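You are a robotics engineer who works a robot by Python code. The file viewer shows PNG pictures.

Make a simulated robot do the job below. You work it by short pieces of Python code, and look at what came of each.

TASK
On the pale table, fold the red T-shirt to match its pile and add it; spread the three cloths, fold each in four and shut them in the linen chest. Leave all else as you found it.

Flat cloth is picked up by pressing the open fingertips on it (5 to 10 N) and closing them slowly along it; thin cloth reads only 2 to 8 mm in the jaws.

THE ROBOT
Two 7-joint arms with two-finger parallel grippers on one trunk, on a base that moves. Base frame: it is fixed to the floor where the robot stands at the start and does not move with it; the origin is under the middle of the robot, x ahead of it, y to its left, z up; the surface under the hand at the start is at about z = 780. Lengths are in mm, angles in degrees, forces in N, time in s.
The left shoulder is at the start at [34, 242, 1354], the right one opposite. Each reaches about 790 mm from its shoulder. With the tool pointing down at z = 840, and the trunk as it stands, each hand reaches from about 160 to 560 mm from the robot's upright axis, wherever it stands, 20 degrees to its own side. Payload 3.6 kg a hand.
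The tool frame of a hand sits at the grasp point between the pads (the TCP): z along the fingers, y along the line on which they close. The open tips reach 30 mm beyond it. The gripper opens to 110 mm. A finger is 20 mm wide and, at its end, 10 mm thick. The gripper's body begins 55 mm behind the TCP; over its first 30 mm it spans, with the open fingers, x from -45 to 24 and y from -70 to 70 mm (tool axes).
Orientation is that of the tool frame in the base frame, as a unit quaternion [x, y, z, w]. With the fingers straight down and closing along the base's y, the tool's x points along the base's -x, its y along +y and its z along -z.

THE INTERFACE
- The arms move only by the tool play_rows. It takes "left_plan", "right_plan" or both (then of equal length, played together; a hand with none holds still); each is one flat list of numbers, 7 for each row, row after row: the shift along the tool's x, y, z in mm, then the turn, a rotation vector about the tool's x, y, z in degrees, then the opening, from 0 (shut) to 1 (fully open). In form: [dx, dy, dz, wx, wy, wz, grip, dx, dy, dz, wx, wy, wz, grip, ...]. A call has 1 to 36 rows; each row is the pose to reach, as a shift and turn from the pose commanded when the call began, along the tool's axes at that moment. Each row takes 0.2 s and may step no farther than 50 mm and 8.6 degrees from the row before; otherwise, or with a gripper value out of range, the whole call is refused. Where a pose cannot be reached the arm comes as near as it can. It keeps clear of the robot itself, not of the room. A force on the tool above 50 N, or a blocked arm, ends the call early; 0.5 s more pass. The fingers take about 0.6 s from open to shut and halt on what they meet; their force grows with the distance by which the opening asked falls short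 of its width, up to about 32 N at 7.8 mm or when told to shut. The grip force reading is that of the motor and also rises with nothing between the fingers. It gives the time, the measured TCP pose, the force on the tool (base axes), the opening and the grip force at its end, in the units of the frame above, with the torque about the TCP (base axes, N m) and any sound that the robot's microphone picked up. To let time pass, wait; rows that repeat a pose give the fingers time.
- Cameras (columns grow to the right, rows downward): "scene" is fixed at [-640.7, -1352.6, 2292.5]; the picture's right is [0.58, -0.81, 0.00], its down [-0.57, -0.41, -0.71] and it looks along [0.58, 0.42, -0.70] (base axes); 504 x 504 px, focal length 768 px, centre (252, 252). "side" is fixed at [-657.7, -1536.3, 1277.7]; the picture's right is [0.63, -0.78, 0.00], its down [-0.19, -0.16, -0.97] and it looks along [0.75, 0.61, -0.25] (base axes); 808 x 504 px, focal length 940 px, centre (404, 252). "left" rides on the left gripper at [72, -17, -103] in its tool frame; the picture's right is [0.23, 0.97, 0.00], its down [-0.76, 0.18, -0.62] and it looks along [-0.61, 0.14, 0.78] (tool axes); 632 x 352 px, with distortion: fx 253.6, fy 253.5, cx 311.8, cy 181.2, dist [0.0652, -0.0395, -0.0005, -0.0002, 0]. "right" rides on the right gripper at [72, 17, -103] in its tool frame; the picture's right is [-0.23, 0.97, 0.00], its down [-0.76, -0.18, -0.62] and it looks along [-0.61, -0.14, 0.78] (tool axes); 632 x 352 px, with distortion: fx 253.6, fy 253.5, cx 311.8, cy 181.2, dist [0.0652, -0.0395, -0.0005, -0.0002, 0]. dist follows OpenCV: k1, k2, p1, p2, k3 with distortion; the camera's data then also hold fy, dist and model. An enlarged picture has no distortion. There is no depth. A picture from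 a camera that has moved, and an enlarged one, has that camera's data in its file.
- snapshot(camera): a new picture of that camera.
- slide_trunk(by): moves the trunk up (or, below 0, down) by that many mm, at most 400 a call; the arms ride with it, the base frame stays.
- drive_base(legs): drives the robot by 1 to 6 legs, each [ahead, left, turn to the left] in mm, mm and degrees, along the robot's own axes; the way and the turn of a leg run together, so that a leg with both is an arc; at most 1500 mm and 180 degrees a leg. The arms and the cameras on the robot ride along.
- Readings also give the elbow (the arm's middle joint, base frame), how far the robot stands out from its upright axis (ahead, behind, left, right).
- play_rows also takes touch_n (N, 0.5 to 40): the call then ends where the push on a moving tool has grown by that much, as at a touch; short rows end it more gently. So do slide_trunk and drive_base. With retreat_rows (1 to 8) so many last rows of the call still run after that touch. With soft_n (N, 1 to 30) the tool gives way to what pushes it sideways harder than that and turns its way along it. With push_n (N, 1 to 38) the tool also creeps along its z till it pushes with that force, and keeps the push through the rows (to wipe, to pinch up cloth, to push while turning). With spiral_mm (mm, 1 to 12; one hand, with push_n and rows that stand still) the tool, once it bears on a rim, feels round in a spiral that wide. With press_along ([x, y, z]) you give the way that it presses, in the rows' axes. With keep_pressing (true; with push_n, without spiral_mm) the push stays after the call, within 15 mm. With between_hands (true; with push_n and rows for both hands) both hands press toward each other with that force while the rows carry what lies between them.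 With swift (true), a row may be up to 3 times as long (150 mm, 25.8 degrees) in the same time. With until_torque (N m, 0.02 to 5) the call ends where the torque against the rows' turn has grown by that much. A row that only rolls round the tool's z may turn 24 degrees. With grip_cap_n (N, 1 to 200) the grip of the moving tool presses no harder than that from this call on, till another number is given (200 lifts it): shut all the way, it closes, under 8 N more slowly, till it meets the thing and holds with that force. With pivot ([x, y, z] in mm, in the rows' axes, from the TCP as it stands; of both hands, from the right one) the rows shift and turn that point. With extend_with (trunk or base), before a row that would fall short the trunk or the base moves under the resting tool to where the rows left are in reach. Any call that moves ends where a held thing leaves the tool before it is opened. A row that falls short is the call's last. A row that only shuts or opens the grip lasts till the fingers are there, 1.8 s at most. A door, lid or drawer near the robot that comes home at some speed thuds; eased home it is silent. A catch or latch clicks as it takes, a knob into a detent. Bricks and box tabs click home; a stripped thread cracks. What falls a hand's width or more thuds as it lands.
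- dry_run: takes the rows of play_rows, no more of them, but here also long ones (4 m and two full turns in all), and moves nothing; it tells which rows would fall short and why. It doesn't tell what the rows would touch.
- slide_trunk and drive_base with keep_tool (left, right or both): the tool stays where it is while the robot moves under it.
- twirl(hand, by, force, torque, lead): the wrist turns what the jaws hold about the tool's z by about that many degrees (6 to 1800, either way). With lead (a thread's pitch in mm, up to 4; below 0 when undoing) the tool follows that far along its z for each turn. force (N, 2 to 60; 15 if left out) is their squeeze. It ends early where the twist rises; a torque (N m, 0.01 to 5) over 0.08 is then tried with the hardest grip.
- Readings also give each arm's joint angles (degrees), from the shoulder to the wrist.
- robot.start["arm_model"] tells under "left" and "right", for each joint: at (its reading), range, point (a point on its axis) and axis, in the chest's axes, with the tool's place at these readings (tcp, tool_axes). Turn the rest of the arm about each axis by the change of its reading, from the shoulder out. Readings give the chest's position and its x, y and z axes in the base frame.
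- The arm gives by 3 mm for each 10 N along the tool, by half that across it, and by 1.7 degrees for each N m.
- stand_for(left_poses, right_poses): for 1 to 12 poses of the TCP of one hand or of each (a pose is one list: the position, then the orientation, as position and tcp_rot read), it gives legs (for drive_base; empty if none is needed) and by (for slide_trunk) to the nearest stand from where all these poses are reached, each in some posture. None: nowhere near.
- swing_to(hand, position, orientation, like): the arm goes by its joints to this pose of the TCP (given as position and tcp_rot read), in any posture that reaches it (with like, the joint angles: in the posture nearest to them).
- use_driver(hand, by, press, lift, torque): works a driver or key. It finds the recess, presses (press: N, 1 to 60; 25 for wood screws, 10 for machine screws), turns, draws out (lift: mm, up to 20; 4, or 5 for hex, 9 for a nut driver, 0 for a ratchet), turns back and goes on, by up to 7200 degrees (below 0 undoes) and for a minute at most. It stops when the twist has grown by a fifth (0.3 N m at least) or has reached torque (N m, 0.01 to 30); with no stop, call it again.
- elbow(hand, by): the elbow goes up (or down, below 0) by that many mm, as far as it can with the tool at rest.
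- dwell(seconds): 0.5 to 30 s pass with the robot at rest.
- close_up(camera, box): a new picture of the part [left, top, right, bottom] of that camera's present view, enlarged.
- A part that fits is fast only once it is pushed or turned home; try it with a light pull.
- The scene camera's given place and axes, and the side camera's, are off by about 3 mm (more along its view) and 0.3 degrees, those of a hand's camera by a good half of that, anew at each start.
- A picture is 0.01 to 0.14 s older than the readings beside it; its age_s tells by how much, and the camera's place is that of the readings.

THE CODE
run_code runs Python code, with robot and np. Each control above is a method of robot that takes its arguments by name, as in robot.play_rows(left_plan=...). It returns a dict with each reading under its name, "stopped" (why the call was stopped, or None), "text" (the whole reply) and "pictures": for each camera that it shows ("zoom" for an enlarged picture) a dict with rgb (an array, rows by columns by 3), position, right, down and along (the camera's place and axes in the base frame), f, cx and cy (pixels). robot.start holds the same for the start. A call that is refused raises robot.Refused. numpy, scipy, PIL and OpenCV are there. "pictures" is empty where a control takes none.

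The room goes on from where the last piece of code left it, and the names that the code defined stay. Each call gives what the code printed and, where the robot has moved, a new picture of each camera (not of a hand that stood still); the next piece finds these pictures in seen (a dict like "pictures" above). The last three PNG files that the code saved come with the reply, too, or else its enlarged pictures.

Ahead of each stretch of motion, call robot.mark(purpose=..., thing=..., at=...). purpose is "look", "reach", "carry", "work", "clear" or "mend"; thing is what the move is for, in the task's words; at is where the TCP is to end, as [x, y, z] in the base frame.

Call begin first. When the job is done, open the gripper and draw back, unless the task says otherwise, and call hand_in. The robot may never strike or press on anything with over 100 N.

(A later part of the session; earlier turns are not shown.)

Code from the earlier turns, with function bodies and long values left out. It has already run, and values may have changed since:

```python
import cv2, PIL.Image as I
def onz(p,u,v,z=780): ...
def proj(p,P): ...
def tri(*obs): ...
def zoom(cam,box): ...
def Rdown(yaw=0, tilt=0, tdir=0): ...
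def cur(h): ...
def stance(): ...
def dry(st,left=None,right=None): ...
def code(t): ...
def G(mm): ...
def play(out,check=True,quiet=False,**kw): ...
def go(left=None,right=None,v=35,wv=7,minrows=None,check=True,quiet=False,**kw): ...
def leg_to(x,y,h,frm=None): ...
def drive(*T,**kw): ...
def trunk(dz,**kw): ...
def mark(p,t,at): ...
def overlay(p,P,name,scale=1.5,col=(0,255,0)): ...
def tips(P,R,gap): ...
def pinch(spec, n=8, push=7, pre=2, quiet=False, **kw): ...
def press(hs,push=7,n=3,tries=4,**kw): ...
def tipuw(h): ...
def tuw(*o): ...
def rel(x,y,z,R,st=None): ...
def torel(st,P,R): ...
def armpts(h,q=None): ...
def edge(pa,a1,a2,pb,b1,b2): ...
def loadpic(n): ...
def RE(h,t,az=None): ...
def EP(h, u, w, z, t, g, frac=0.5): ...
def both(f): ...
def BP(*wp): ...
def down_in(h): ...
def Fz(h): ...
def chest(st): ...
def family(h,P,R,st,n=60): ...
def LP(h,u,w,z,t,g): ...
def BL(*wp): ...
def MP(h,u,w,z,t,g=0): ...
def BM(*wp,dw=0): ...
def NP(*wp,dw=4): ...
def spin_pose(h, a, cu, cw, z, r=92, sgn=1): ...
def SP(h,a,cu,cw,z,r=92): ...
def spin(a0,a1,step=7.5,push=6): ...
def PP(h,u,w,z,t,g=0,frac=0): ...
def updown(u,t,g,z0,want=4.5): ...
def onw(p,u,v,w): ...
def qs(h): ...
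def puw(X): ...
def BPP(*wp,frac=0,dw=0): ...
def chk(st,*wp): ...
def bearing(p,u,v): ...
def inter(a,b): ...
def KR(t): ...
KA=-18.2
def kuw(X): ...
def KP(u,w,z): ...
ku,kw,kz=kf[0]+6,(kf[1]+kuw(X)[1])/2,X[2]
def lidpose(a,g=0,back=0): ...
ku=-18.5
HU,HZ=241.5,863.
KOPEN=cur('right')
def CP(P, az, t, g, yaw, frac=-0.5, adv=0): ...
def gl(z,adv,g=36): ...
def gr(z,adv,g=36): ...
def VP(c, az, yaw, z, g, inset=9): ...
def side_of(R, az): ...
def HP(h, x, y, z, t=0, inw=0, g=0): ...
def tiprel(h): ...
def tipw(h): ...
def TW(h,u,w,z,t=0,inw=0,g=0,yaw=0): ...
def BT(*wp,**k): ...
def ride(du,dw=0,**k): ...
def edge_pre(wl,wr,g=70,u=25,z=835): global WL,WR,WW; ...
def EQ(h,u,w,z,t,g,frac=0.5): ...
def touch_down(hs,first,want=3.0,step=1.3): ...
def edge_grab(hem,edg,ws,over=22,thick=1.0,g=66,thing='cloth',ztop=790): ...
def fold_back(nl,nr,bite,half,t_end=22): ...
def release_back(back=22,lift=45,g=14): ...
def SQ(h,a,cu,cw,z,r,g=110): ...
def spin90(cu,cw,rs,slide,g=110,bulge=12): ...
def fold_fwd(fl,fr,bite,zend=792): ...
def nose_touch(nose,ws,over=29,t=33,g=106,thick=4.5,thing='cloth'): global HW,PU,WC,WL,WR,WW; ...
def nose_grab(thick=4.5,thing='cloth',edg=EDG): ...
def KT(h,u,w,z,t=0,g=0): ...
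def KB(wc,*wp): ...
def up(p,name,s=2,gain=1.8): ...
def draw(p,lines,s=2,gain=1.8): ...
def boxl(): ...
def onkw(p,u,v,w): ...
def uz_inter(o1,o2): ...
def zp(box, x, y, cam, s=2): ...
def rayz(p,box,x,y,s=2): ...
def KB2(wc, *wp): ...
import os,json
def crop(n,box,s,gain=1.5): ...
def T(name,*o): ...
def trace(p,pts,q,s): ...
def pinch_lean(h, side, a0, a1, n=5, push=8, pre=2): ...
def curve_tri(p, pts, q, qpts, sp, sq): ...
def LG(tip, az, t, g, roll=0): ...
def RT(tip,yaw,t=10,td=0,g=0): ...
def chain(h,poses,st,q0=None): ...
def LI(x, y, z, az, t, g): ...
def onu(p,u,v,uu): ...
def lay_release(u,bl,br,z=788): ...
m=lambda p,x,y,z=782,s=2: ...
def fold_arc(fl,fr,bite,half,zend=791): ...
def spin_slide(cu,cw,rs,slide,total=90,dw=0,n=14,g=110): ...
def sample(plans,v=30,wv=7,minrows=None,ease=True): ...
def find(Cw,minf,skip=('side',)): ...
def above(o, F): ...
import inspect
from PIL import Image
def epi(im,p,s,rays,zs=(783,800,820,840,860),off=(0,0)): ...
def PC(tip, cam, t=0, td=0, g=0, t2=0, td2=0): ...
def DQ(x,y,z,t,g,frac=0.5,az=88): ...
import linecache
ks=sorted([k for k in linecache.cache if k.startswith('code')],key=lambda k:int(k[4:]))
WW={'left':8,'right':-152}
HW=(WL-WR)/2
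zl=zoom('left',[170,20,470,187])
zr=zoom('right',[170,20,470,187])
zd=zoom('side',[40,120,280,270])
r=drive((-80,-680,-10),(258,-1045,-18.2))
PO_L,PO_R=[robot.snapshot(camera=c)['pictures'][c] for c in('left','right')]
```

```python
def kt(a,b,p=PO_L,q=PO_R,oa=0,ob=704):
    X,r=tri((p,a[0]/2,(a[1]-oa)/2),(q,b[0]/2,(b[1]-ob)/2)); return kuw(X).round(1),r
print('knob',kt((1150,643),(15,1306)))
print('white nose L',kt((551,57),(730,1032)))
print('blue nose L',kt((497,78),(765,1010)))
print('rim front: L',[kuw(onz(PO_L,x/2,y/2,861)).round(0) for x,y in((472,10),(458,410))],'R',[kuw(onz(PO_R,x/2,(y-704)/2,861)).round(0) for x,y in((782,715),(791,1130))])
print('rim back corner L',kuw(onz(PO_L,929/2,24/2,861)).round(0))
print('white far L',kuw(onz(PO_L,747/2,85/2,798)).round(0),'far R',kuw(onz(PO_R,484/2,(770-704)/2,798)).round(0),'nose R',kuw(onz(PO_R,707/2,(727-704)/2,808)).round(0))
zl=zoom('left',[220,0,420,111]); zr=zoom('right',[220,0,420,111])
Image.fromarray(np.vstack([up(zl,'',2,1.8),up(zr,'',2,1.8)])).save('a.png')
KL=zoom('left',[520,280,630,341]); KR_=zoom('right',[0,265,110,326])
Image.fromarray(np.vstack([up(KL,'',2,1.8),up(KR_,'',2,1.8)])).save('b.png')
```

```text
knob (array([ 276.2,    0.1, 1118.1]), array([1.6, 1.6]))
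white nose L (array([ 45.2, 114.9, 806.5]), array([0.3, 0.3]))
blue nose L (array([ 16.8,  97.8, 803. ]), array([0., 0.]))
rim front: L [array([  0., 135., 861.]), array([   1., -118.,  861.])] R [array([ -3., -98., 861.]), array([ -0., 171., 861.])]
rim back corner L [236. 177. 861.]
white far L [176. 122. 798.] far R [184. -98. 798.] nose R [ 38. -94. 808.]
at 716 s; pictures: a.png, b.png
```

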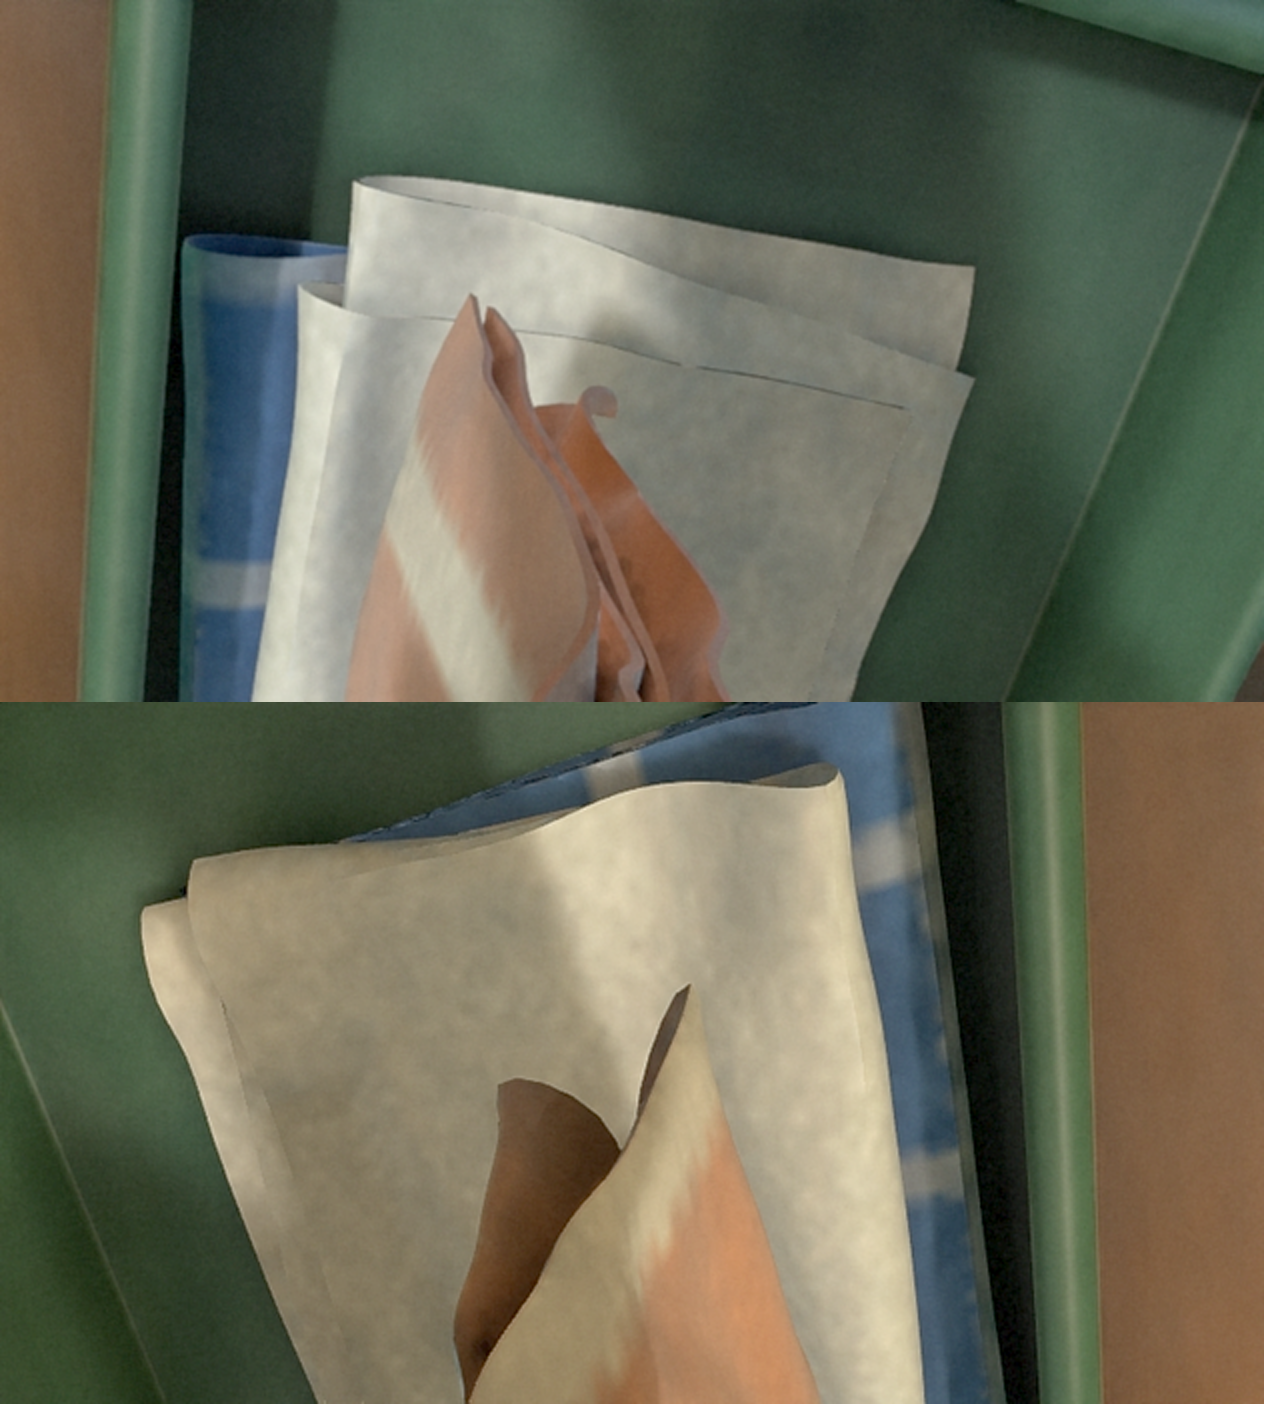

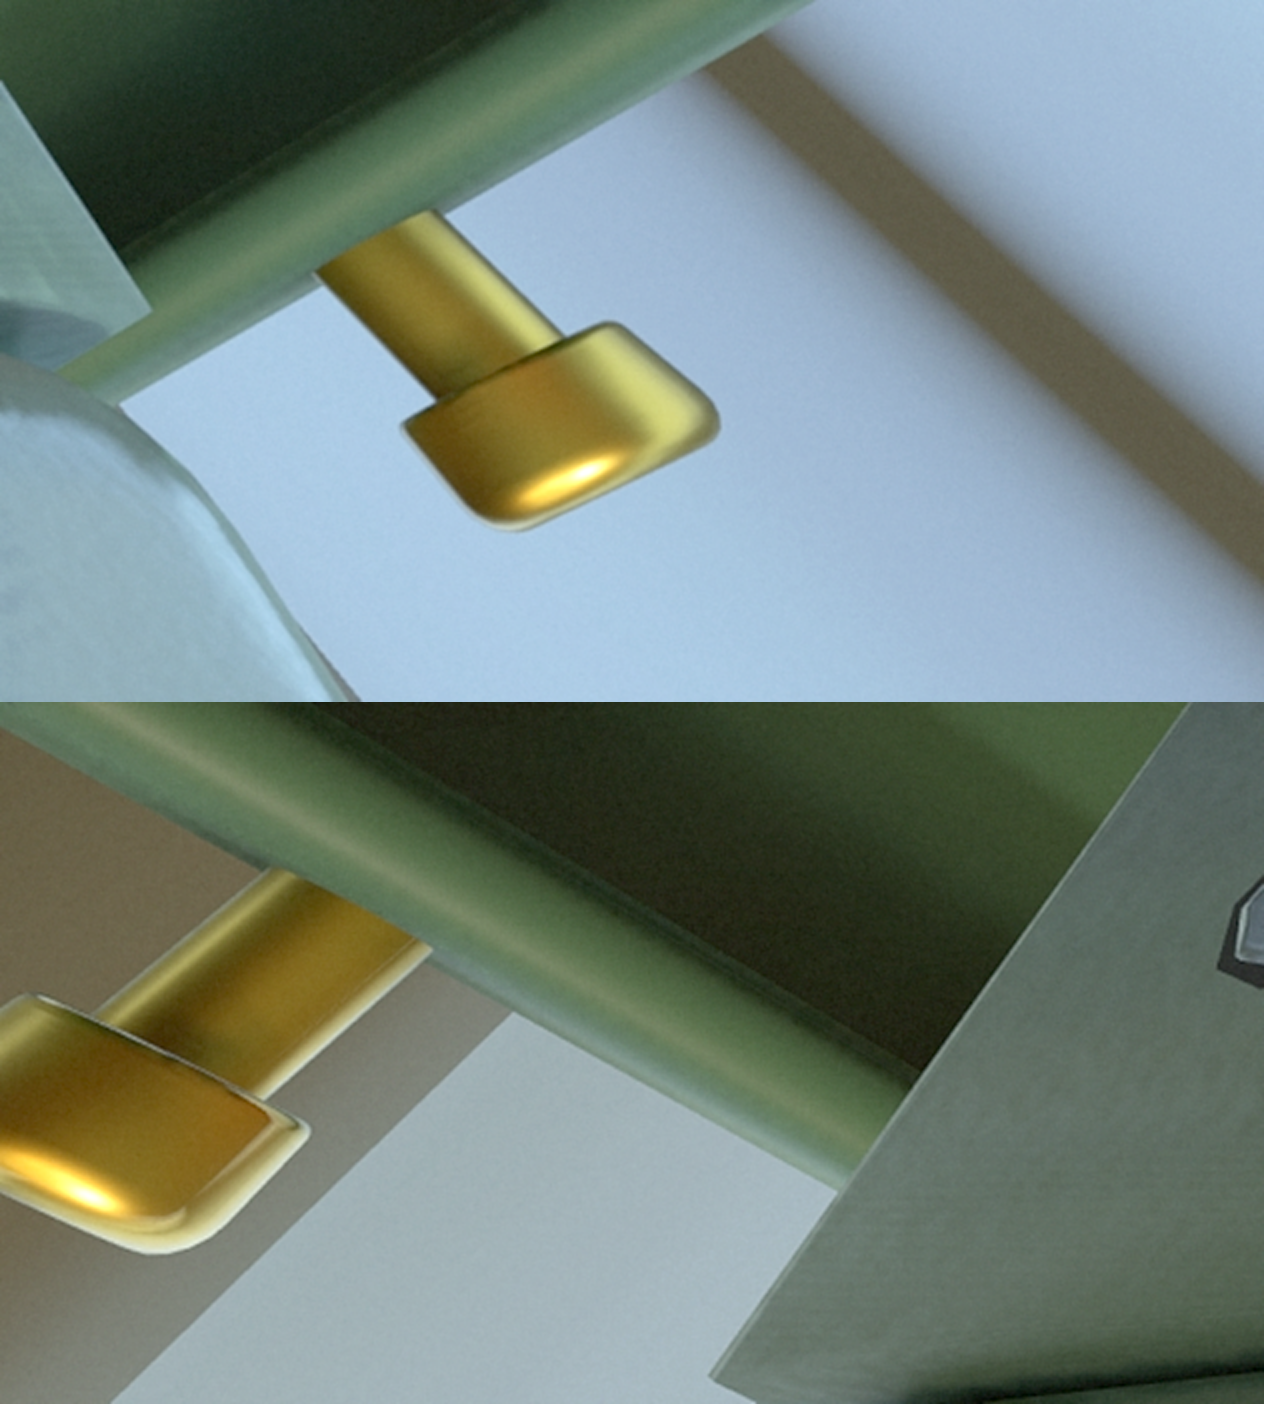

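```python
knob=kuw(tri((KL,562/2,422/2),(KR_,125/2,(1122-702)/2))[0]); print('knob',knob)
print(HW,[ (kuw(cur(h)[0]+cur(h)[1].apply([0,0,30]))).round(1) for h in WW])
mark('carry','folded orange cloth',KP(84,2-HW,856))
r=go(**KB2(2,(125,995,15,0,0),(188,945,16,0,3),(198,899,16,0,6)),v=[34,26,16])
zl=zoom('left',[200,10,440,143]); zr=zoom('right',[200,10,440,143])
Image.fromarray(np.vstack([up(zl,'',2,2.0),up(zr,'',2,2.0)])).save('a.png')
```

```text
knob [ 276.6    0.3 1118.9]
80.0 [array([  40.5,   98.8, 1019.3]), array([  40.4,  -61.8, 1020. ])]
t=718.8 stopped=None
  left p=[890.6, -1166.3, 933.9] F=[0.0, -0.7, -0.1] gap=8.1 gf=32.2
  right p=[841.0, -1318.7, 928.9] F=[0.2, -0.4, -0.1] gap=13.3 gf=31.7
  left joints allow a turn about the tool's z of: [150.0, -220.0] | right joints allow a turn about the tool's z of: [220.0, -150.0]
at 719 s; pictures: scene, right, left, side, a.png
```

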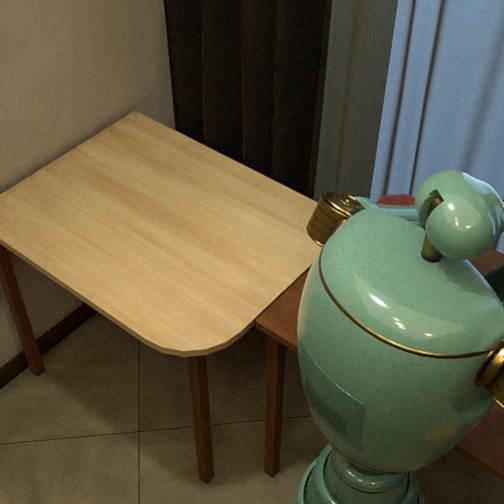

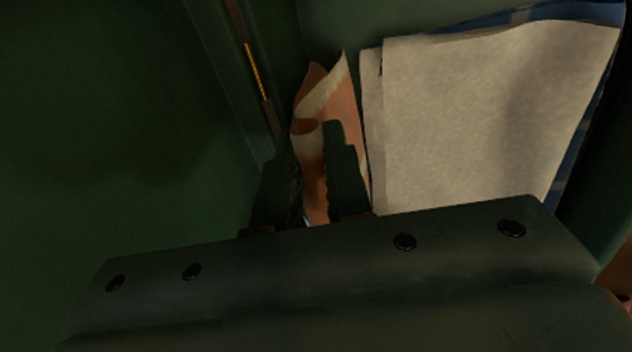

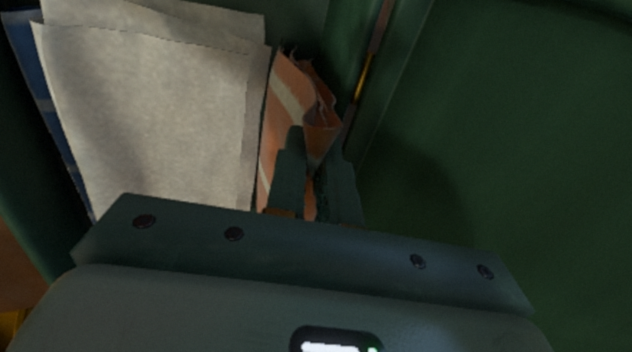

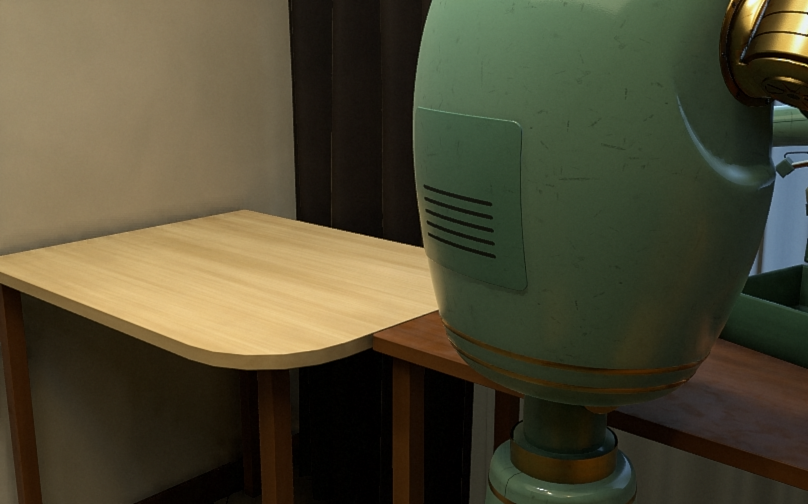

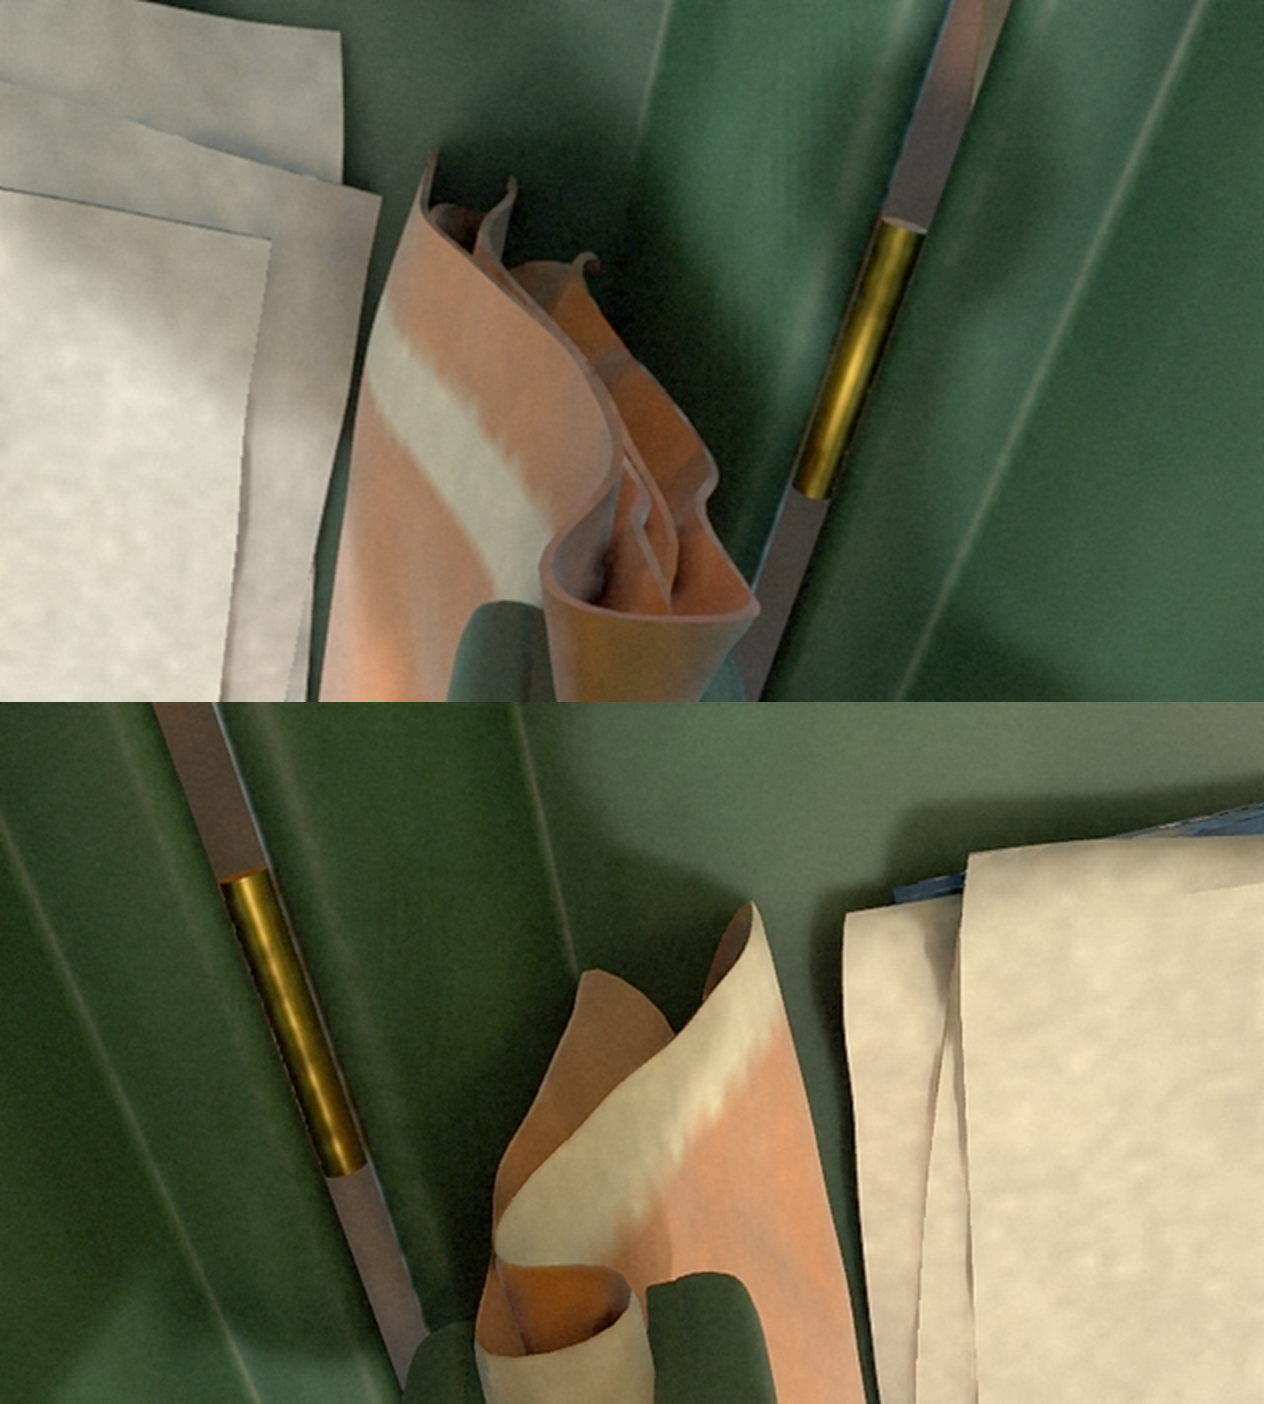

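```python
print('ends L',kuw(onz(zl,435/2,150/2,792)).round(0),'R',kuw(onz(zr,752/2,(902-702)/2,796)).round(0),kuw(onz(zr,590/2,(970-702)/2,798)).round(0))
r=go(**KB2(2,(194,894,16,0,5),(170,896,15,0,6),(136,886,12,-1,5),(105,864,8,-3,3),(86,842,5,-4,1),(80,828,3,-4,0)),v=[8,16,20,22,20,10])
zl=zoom('left',[200,10,520,188]); zr=zoom('right',[100,10,420,188])
Image.fromarray(np.vstack([up(zl,'',2,2.0),up(zr,'',2,2.0)])).save('a.png')
```

```text
ends L [198. 108. 792.] R [ 195. -100.  796.] [223. -95. 798.]
t=721.6 stopped=None
  left p=[781.7, -1130.2, 857.5] F=[-0.3, -0.5, -0.7] gap=8.1 gf=32.6
  right p=[735.0, -1284.0, 857.4] F=[0.3, -0.1, -0.1] gap=13.3 gf=31.4
  left joints allow a turn about the tool's z of: [160.0, -200.0] | right joints allow a turn about the tool's z of: [200.0, -160.0]
at 722 s; pictures: scene, right, left, side, a.png
```

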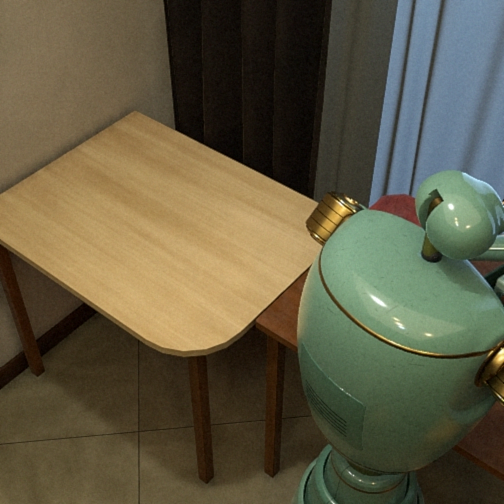

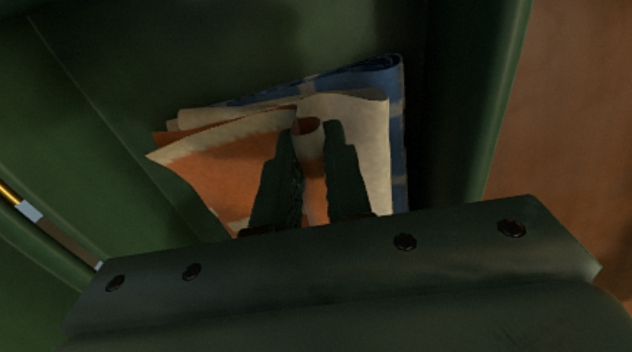

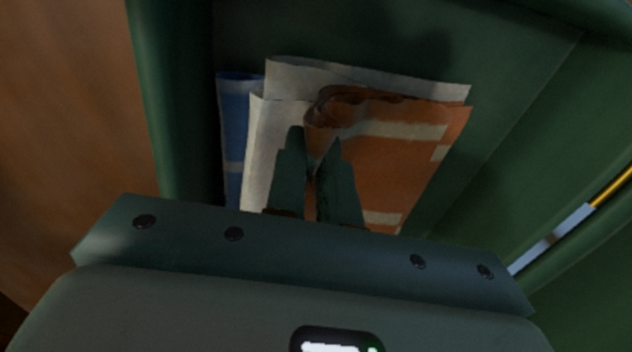

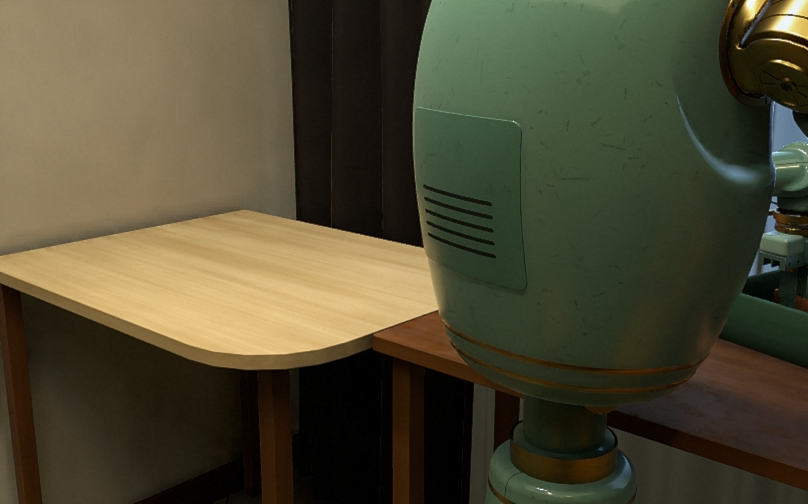

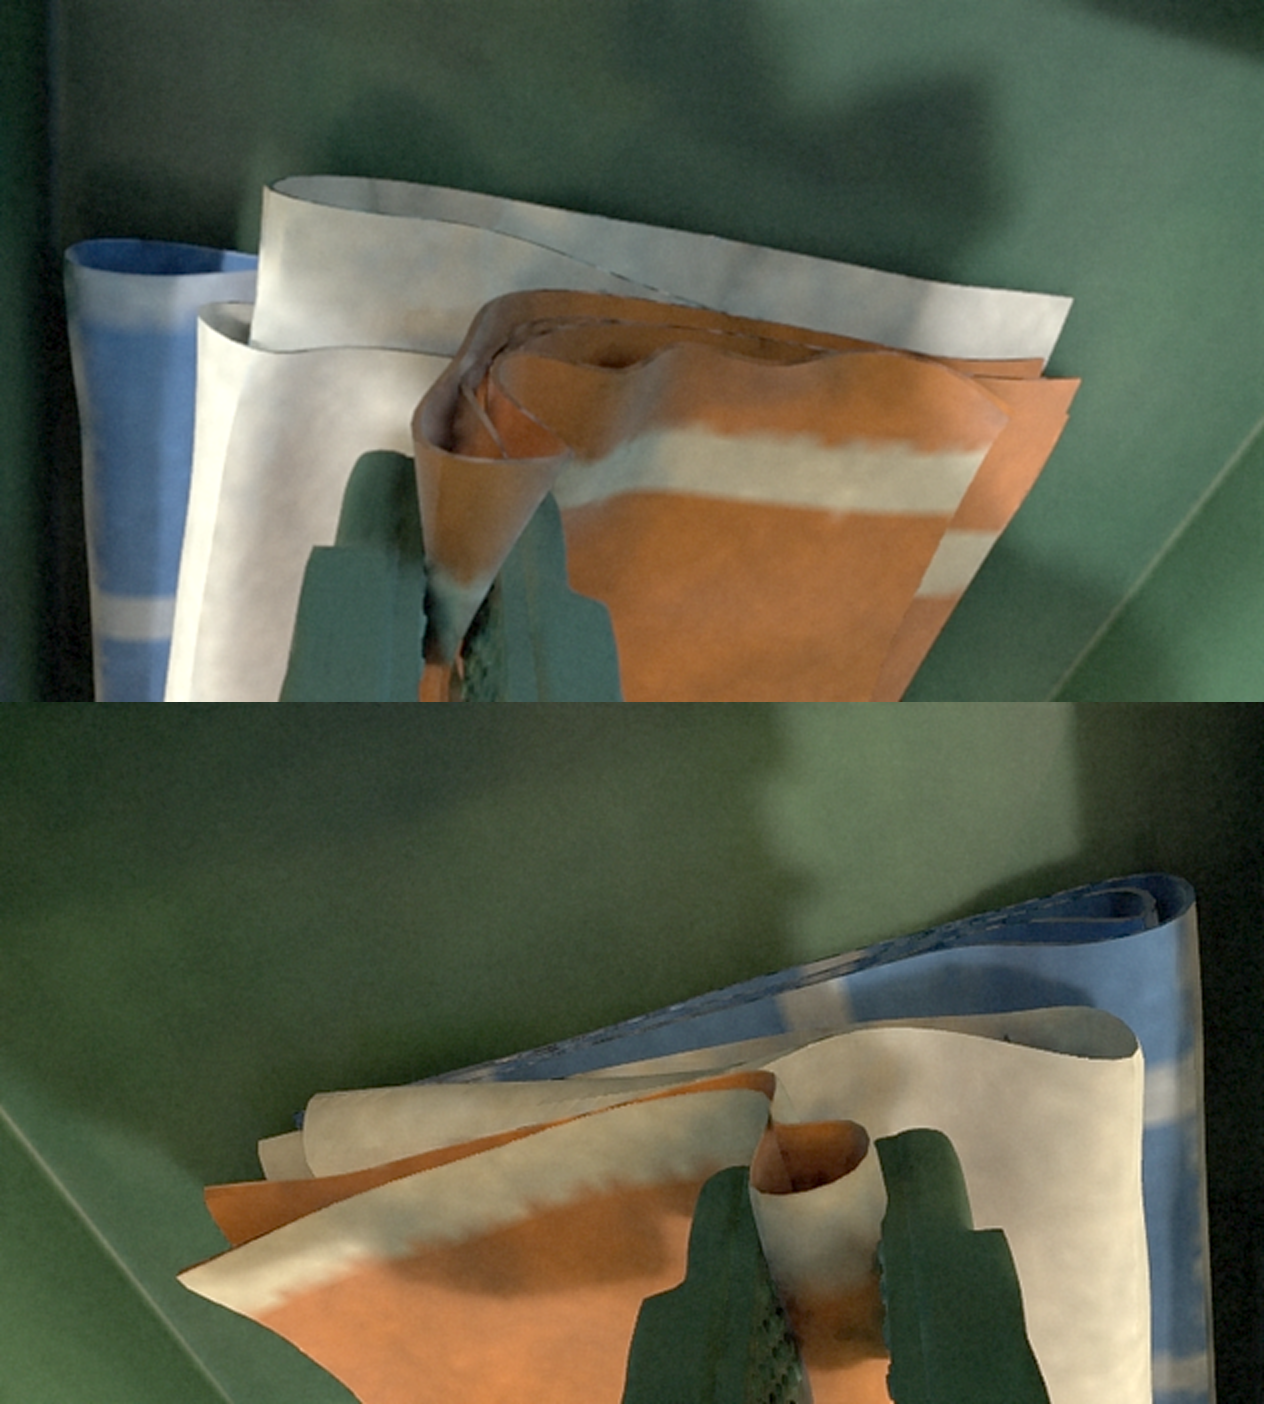

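```python
wl_,wr_=2+HW,2-HW
mark('clear','folded orange cloth',KP(58,wr_,950))
pl={'left':[KT('left',69,wl_,829,2,24),KT('left',50,wl_+1,832,1,24),KT('left',49,wl_+2,858,1,25),KT('left',60,wl_+8,925,6,30)],
    'right':[KT('right',73,wr_,829,2,26),KT('right',51,wr_,832,1,26),KT('right',50,wr_,858,1,26),KT('right',60,wr_-8,925,6,30)]}
r=go(**pl,v=[10,12,20,30],minrows=[2,1.5,1,1])
zl=zoom('left',[200,10,520,188]); zr=zoom('right',[100,10,420,188])
Image.fromarray(np.vstack([up(zl,'',2,2.0),up(zr,'',2,2.0)])).save('a.png')
```

```text
t=723.9 stopped=None
  left p=[767.9, -1116.9, 954.7] F=[-0.2, -0.1, -0.2] gap=29.2 gf=0.1
  right p=[712.0, -1283.7, 955.0] F=[0.0, -0.8, -0.2] gap=28.5 gf=0.1
  left joints allow a turn about the tool's z of: [180.0, -160.0] | right joints allow a turn about the tool's z of: [160.0, -180.0]
at 724 s; pictures: scene, right, left, side, a.png
```

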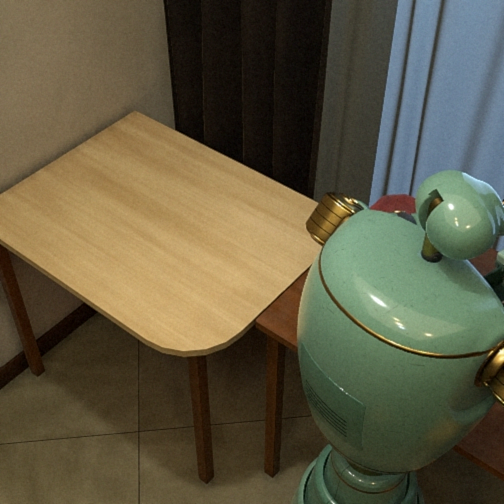

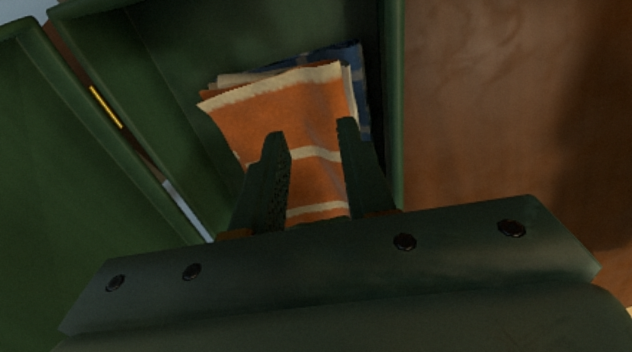

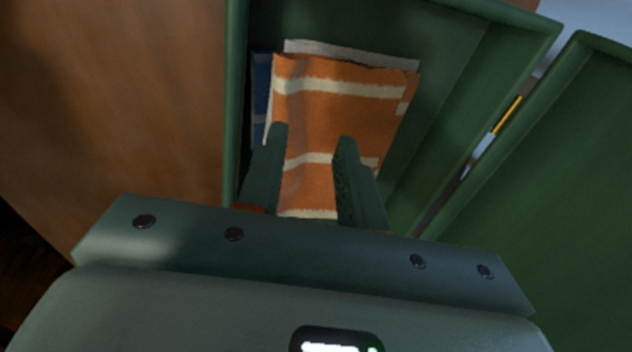

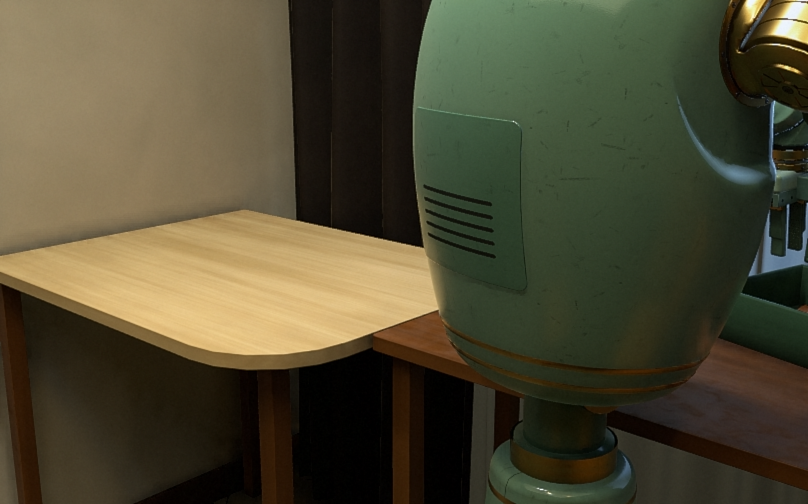

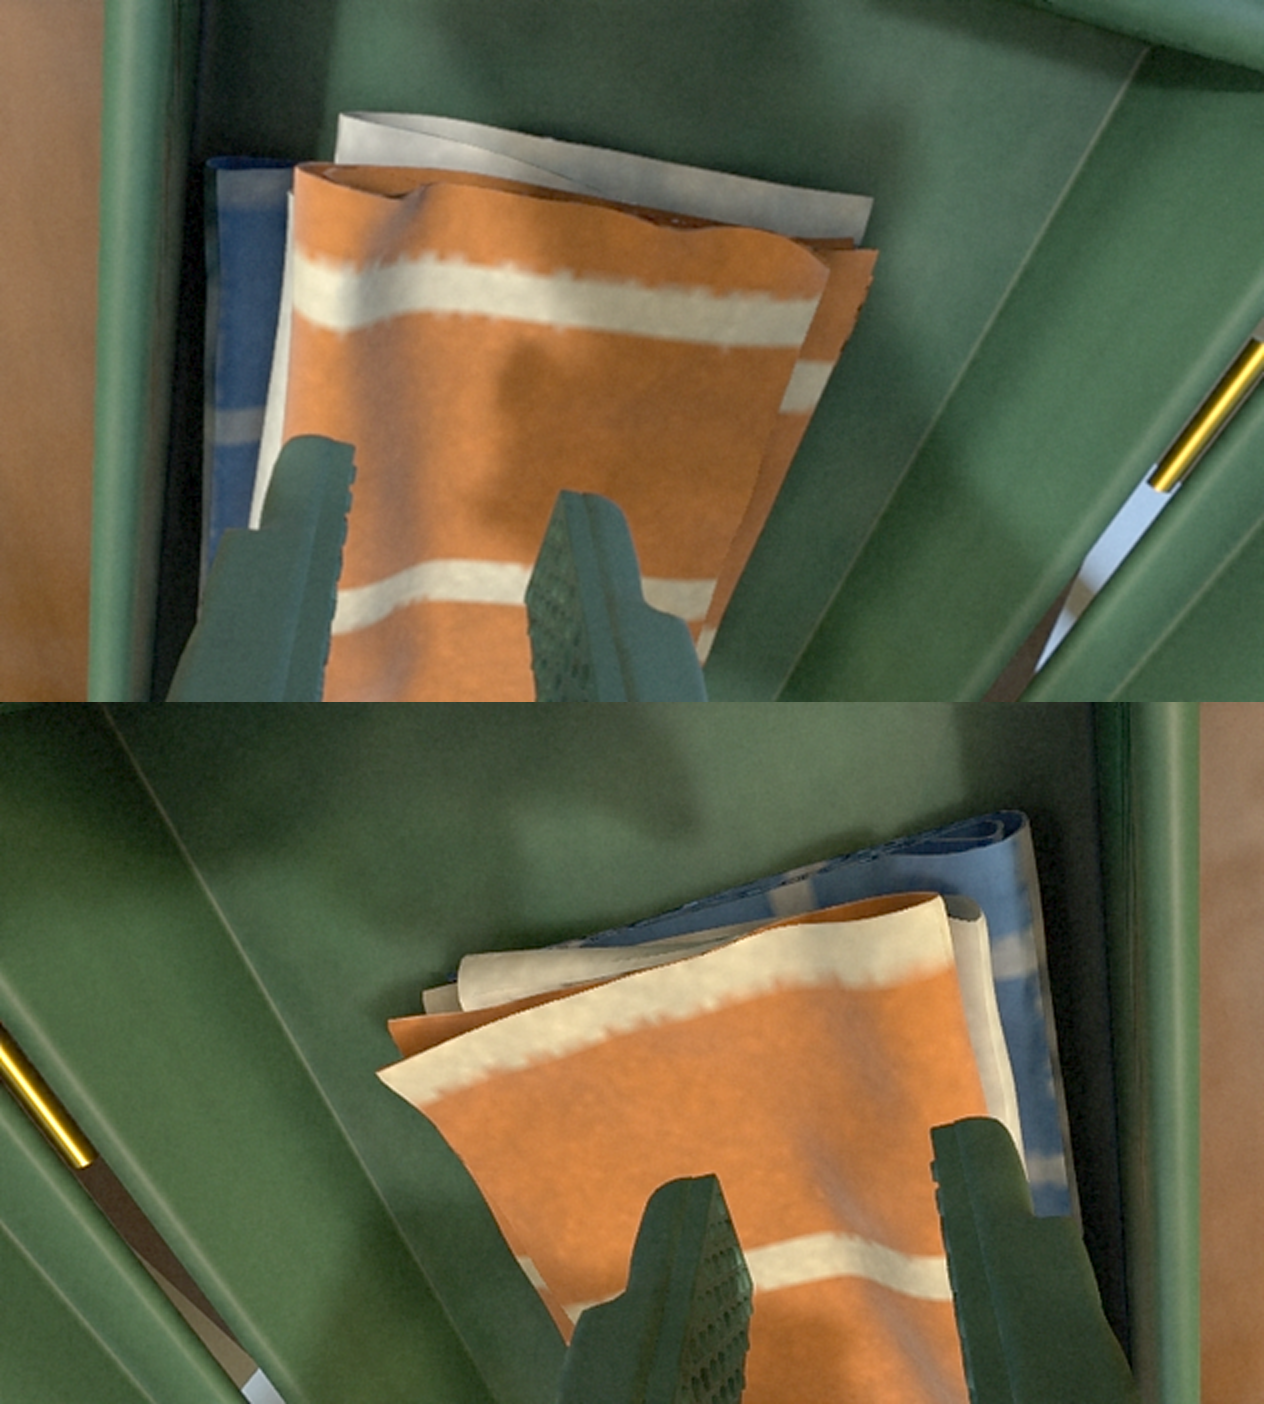

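```python
fs=sorted([f[:-5] for f in os.listdir('pics') if f.endswith('_zoom.json')],key=lambda f:int(f.split('_')[0]))[-4:]
pl0,pr0=loadpic(fs[0]),loadpic(fs[1]); print(fs,kuw(pl0['position']).round(0),kuw(pr0['position']).round(0),kuw(zl['position']).round(0),kuw(zr['position']).round(0))
def k2(*o):
    X,r=tri(*o); return kuw(X).round(0),r
print('R top',k2((pr0,178/2,(1277-702)/2),(zr,377/2,(1073-702)/2)))
print('R low',k2((pr0,205/2,(1187-702)/2),(zr,388/2,(1021-702)/2)))
print('L top',k2((pl0,1007/2,418/2),(zl,829/2,268/2)),'L 3',k2((pl0,1080/2,380/2),(zl,878/2,251/2)),'L 4',k2((pl0,1043/2,359/2),(zl,853/2,239/2)))
print('nose L',kuw(onz(zl,296/2,168/2,822)).round(0),'nose R',kuw(onz(zr,941/2,(897-702)/2,824)).round(0))
print('mid stripe hump',k2((zl,430/2,562/2),(zr,835/2,(1290-702)/2)))
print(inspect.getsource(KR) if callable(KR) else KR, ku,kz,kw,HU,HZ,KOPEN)
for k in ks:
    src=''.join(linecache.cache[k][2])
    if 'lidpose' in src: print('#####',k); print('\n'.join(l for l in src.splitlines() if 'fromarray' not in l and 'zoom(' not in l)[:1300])
```

```text
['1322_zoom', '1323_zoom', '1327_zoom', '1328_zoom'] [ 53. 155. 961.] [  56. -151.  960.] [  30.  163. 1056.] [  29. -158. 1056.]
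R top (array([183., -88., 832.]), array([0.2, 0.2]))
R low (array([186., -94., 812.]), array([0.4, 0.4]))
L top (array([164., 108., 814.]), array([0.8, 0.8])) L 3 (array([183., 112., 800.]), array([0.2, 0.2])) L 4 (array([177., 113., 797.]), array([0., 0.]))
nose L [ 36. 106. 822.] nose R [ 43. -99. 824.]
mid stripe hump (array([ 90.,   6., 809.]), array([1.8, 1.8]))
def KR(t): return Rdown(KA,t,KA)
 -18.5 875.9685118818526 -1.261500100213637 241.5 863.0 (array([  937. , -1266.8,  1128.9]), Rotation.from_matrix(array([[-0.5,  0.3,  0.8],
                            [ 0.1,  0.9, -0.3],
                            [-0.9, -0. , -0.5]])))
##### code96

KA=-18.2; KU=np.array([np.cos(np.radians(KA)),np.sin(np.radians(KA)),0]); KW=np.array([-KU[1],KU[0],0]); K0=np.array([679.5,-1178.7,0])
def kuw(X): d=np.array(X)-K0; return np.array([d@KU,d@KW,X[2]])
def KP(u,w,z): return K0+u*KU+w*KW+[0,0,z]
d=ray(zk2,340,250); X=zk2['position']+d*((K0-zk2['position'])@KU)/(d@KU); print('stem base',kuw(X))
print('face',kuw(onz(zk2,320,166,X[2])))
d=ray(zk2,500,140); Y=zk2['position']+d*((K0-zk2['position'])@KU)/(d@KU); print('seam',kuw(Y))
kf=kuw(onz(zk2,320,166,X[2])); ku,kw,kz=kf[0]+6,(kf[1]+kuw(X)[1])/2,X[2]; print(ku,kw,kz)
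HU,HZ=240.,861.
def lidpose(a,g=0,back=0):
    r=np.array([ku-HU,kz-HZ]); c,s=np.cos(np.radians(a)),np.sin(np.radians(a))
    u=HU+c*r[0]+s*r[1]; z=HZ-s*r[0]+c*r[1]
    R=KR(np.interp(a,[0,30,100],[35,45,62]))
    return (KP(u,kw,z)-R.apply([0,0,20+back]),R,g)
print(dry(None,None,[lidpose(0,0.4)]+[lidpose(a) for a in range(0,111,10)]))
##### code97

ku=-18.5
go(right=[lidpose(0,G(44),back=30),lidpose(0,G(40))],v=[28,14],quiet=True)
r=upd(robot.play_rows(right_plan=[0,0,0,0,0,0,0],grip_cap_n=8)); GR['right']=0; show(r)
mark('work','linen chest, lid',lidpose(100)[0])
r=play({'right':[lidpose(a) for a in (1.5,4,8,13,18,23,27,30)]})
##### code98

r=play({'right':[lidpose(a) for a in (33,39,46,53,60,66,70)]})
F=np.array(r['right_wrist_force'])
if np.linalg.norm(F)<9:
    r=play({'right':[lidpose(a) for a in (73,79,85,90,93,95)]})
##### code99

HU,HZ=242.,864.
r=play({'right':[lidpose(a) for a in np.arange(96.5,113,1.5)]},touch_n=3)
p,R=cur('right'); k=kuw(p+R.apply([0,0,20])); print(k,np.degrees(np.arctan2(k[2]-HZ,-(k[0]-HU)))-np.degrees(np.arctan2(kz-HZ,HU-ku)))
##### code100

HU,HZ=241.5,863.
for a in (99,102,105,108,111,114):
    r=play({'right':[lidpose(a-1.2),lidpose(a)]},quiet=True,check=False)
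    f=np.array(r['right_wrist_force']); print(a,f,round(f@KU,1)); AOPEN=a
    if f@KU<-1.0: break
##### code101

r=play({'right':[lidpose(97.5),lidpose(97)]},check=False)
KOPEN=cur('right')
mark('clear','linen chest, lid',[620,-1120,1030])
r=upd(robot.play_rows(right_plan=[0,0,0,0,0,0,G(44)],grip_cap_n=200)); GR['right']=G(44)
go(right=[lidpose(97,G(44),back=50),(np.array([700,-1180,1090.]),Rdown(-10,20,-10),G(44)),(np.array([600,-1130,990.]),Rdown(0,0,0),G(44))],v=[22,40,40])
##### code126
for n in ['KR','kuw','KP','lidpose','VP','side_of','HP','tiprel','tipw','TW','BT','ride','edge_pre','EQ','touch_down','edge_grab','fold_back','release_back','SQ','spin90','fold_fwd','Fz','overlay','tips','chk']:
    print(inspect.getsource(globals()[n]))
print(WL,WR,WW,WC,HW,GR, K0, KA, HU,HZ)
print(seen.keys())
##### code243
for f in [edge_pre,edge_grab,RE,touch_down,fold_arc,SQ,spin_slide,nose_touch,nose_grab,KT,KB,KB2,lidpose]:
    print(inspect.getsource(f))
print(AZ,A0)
at 724 s; pictures: none, as the robot has not moved
```

```python
print('hinge',kuw(onz(zl,1160/2,478/2,863)).round(1),kuw(onz(zr,82/2,(1162-702)/2,863)).round(1))
ku,kw=-16.8,0.3
a0=np.degrees(np.arctan2(kz-HZ,ku-HU)-np.arctan2(1118.9-HZ,276.6-HU)); print(a0,kuw(lidpose(a0)[0]+lidpose(a0)[1].apply([0,0,20])))
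def KX(u,w,z,yaw,t,g):
    R=Rdown(KA+yaw,t,KA); return (KP(u,w,z)-R.apply([0,0,30]),R,G(g))
Rp=[KX(95,-70,1000,62,22,34),KX(160,-30,1095,28,44,40),lidpose(a0,G(44),back=45)]
Lp=[KT('left',30,135,950,6,34),KT('left',-30,195,965,6,38),KT('left',-85,245,970,6,40)]
st=stance(); q=chain('right',Rp+[lidpose(a) for a in (a0,70,45,20,0)],st); chain('left',Lp,st)
print(dry(None,left=Lp,right=Rp)); print(dry(None,right=Rp+[lidpose(a,0) for a in (a0,80,60,40,20,0)]))
```

```text
hinge [238.8  91.5 863. ] [243.2 -91.7 863. ]
94.9358772401352 [ 276.6    0.3 1119.2]
right worst 0.3 [  59.   14.  -49.   98.   85. -136.   42.] [  467. -1414.  1079.]
right worst 0.5 [  63.    6.  -47.   95.   58. -125.   64.] [  498. -1377.  1099.]
right worst 0 [ 69.   1. -50.  78.  31. -95.  78.] [  519. -1351.  1125.]
right worst 0.2 [ 72.  -1. -53.  65.  28. -82.  75.] [  528. -1344.  1142.]
right worst 0 [  59.    0.  -46.   94.   37. -114.   84.] [  494. -1343.  1077.]
right worst 0.4 [  42.   -1.  -47.  112.   38. -132.   92.] [  441. -1316.  1011.]
right worst 0.2 [  30.    3.  -53.  116.   35. -130.   96.] [  381. -1319.   972.]
right worst 0.2 [  28.    8.  -59.  108.   32. -117.   97.] [  359. -1339.   965.]
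left worst 0.2 [  55.   22.  -51.  101.  105. -143.   22.] [ 645. -802. 1069.]
left worst 0.3 [  52.   38.  -51.  120.  114. -142.   28.] [ 635. -718. 1084.]
left worst 0.3 [  45.   51.  -45.  133.  116. -138.   27.] [ 603. -650. 1097.]
every row is in reach
right hand would fall short: row 6, 7, 8, 9 (row 6: the arm would meet the other arm; short by 64.0 mm and 4.0 degrees; another posture of the arm reaches the last pose; with extend_with the robot looks for a place from which the rows are in reach)
at 724 s; pictures: scene, side
```

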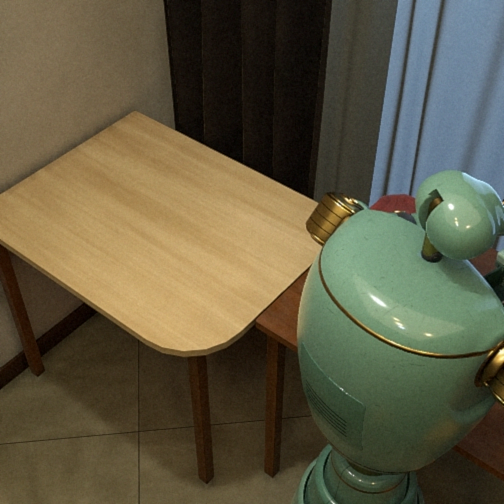

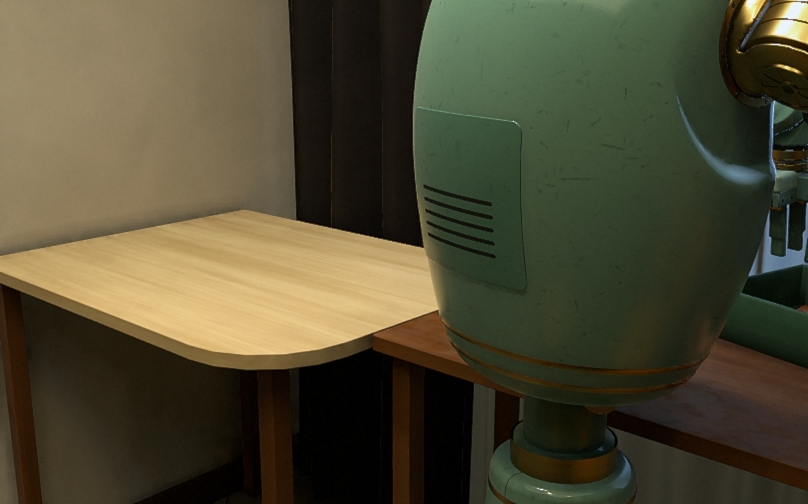

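```python
mark('reach','linen chest, lid',lidpose(a0)[0])
r=go(left=Lp,right=Rp,v=34,wv=7.5)
print(dry(None,right=[lidpose(a,0) for a in (a0,80,60,40,20,0)]))
zk=zoom('right',[220,60,420,171]); im=up(zk,'',2,1.8)
uv=proj(zk,KP(276.6,0.3,1118.9))*2; cv2.circle(im,(int(uv[0]),int(uv[1])),4,(0,0,255),-1); Image.fromarray(im).save('a.png')
```

```text
t=727.7 stopped=None
  left p=[677.4, -924.6, 1000.4] F=[-0.3, -0.3, -0.1] gap=38.5 gf=0.1
  right p=[893.9, -1255.3, 1151.4] F=[-1.2, -2.3, -0.9] gap=43.7 gf=0.2
  left joints allow a turn about the tool's z of: [210.0, -150.0] | right joints allow a turn about the tool's z of: [120.0, -290.0]
every row is in reach
at 728 s; pictures: scene, right, left, side, a.png
```

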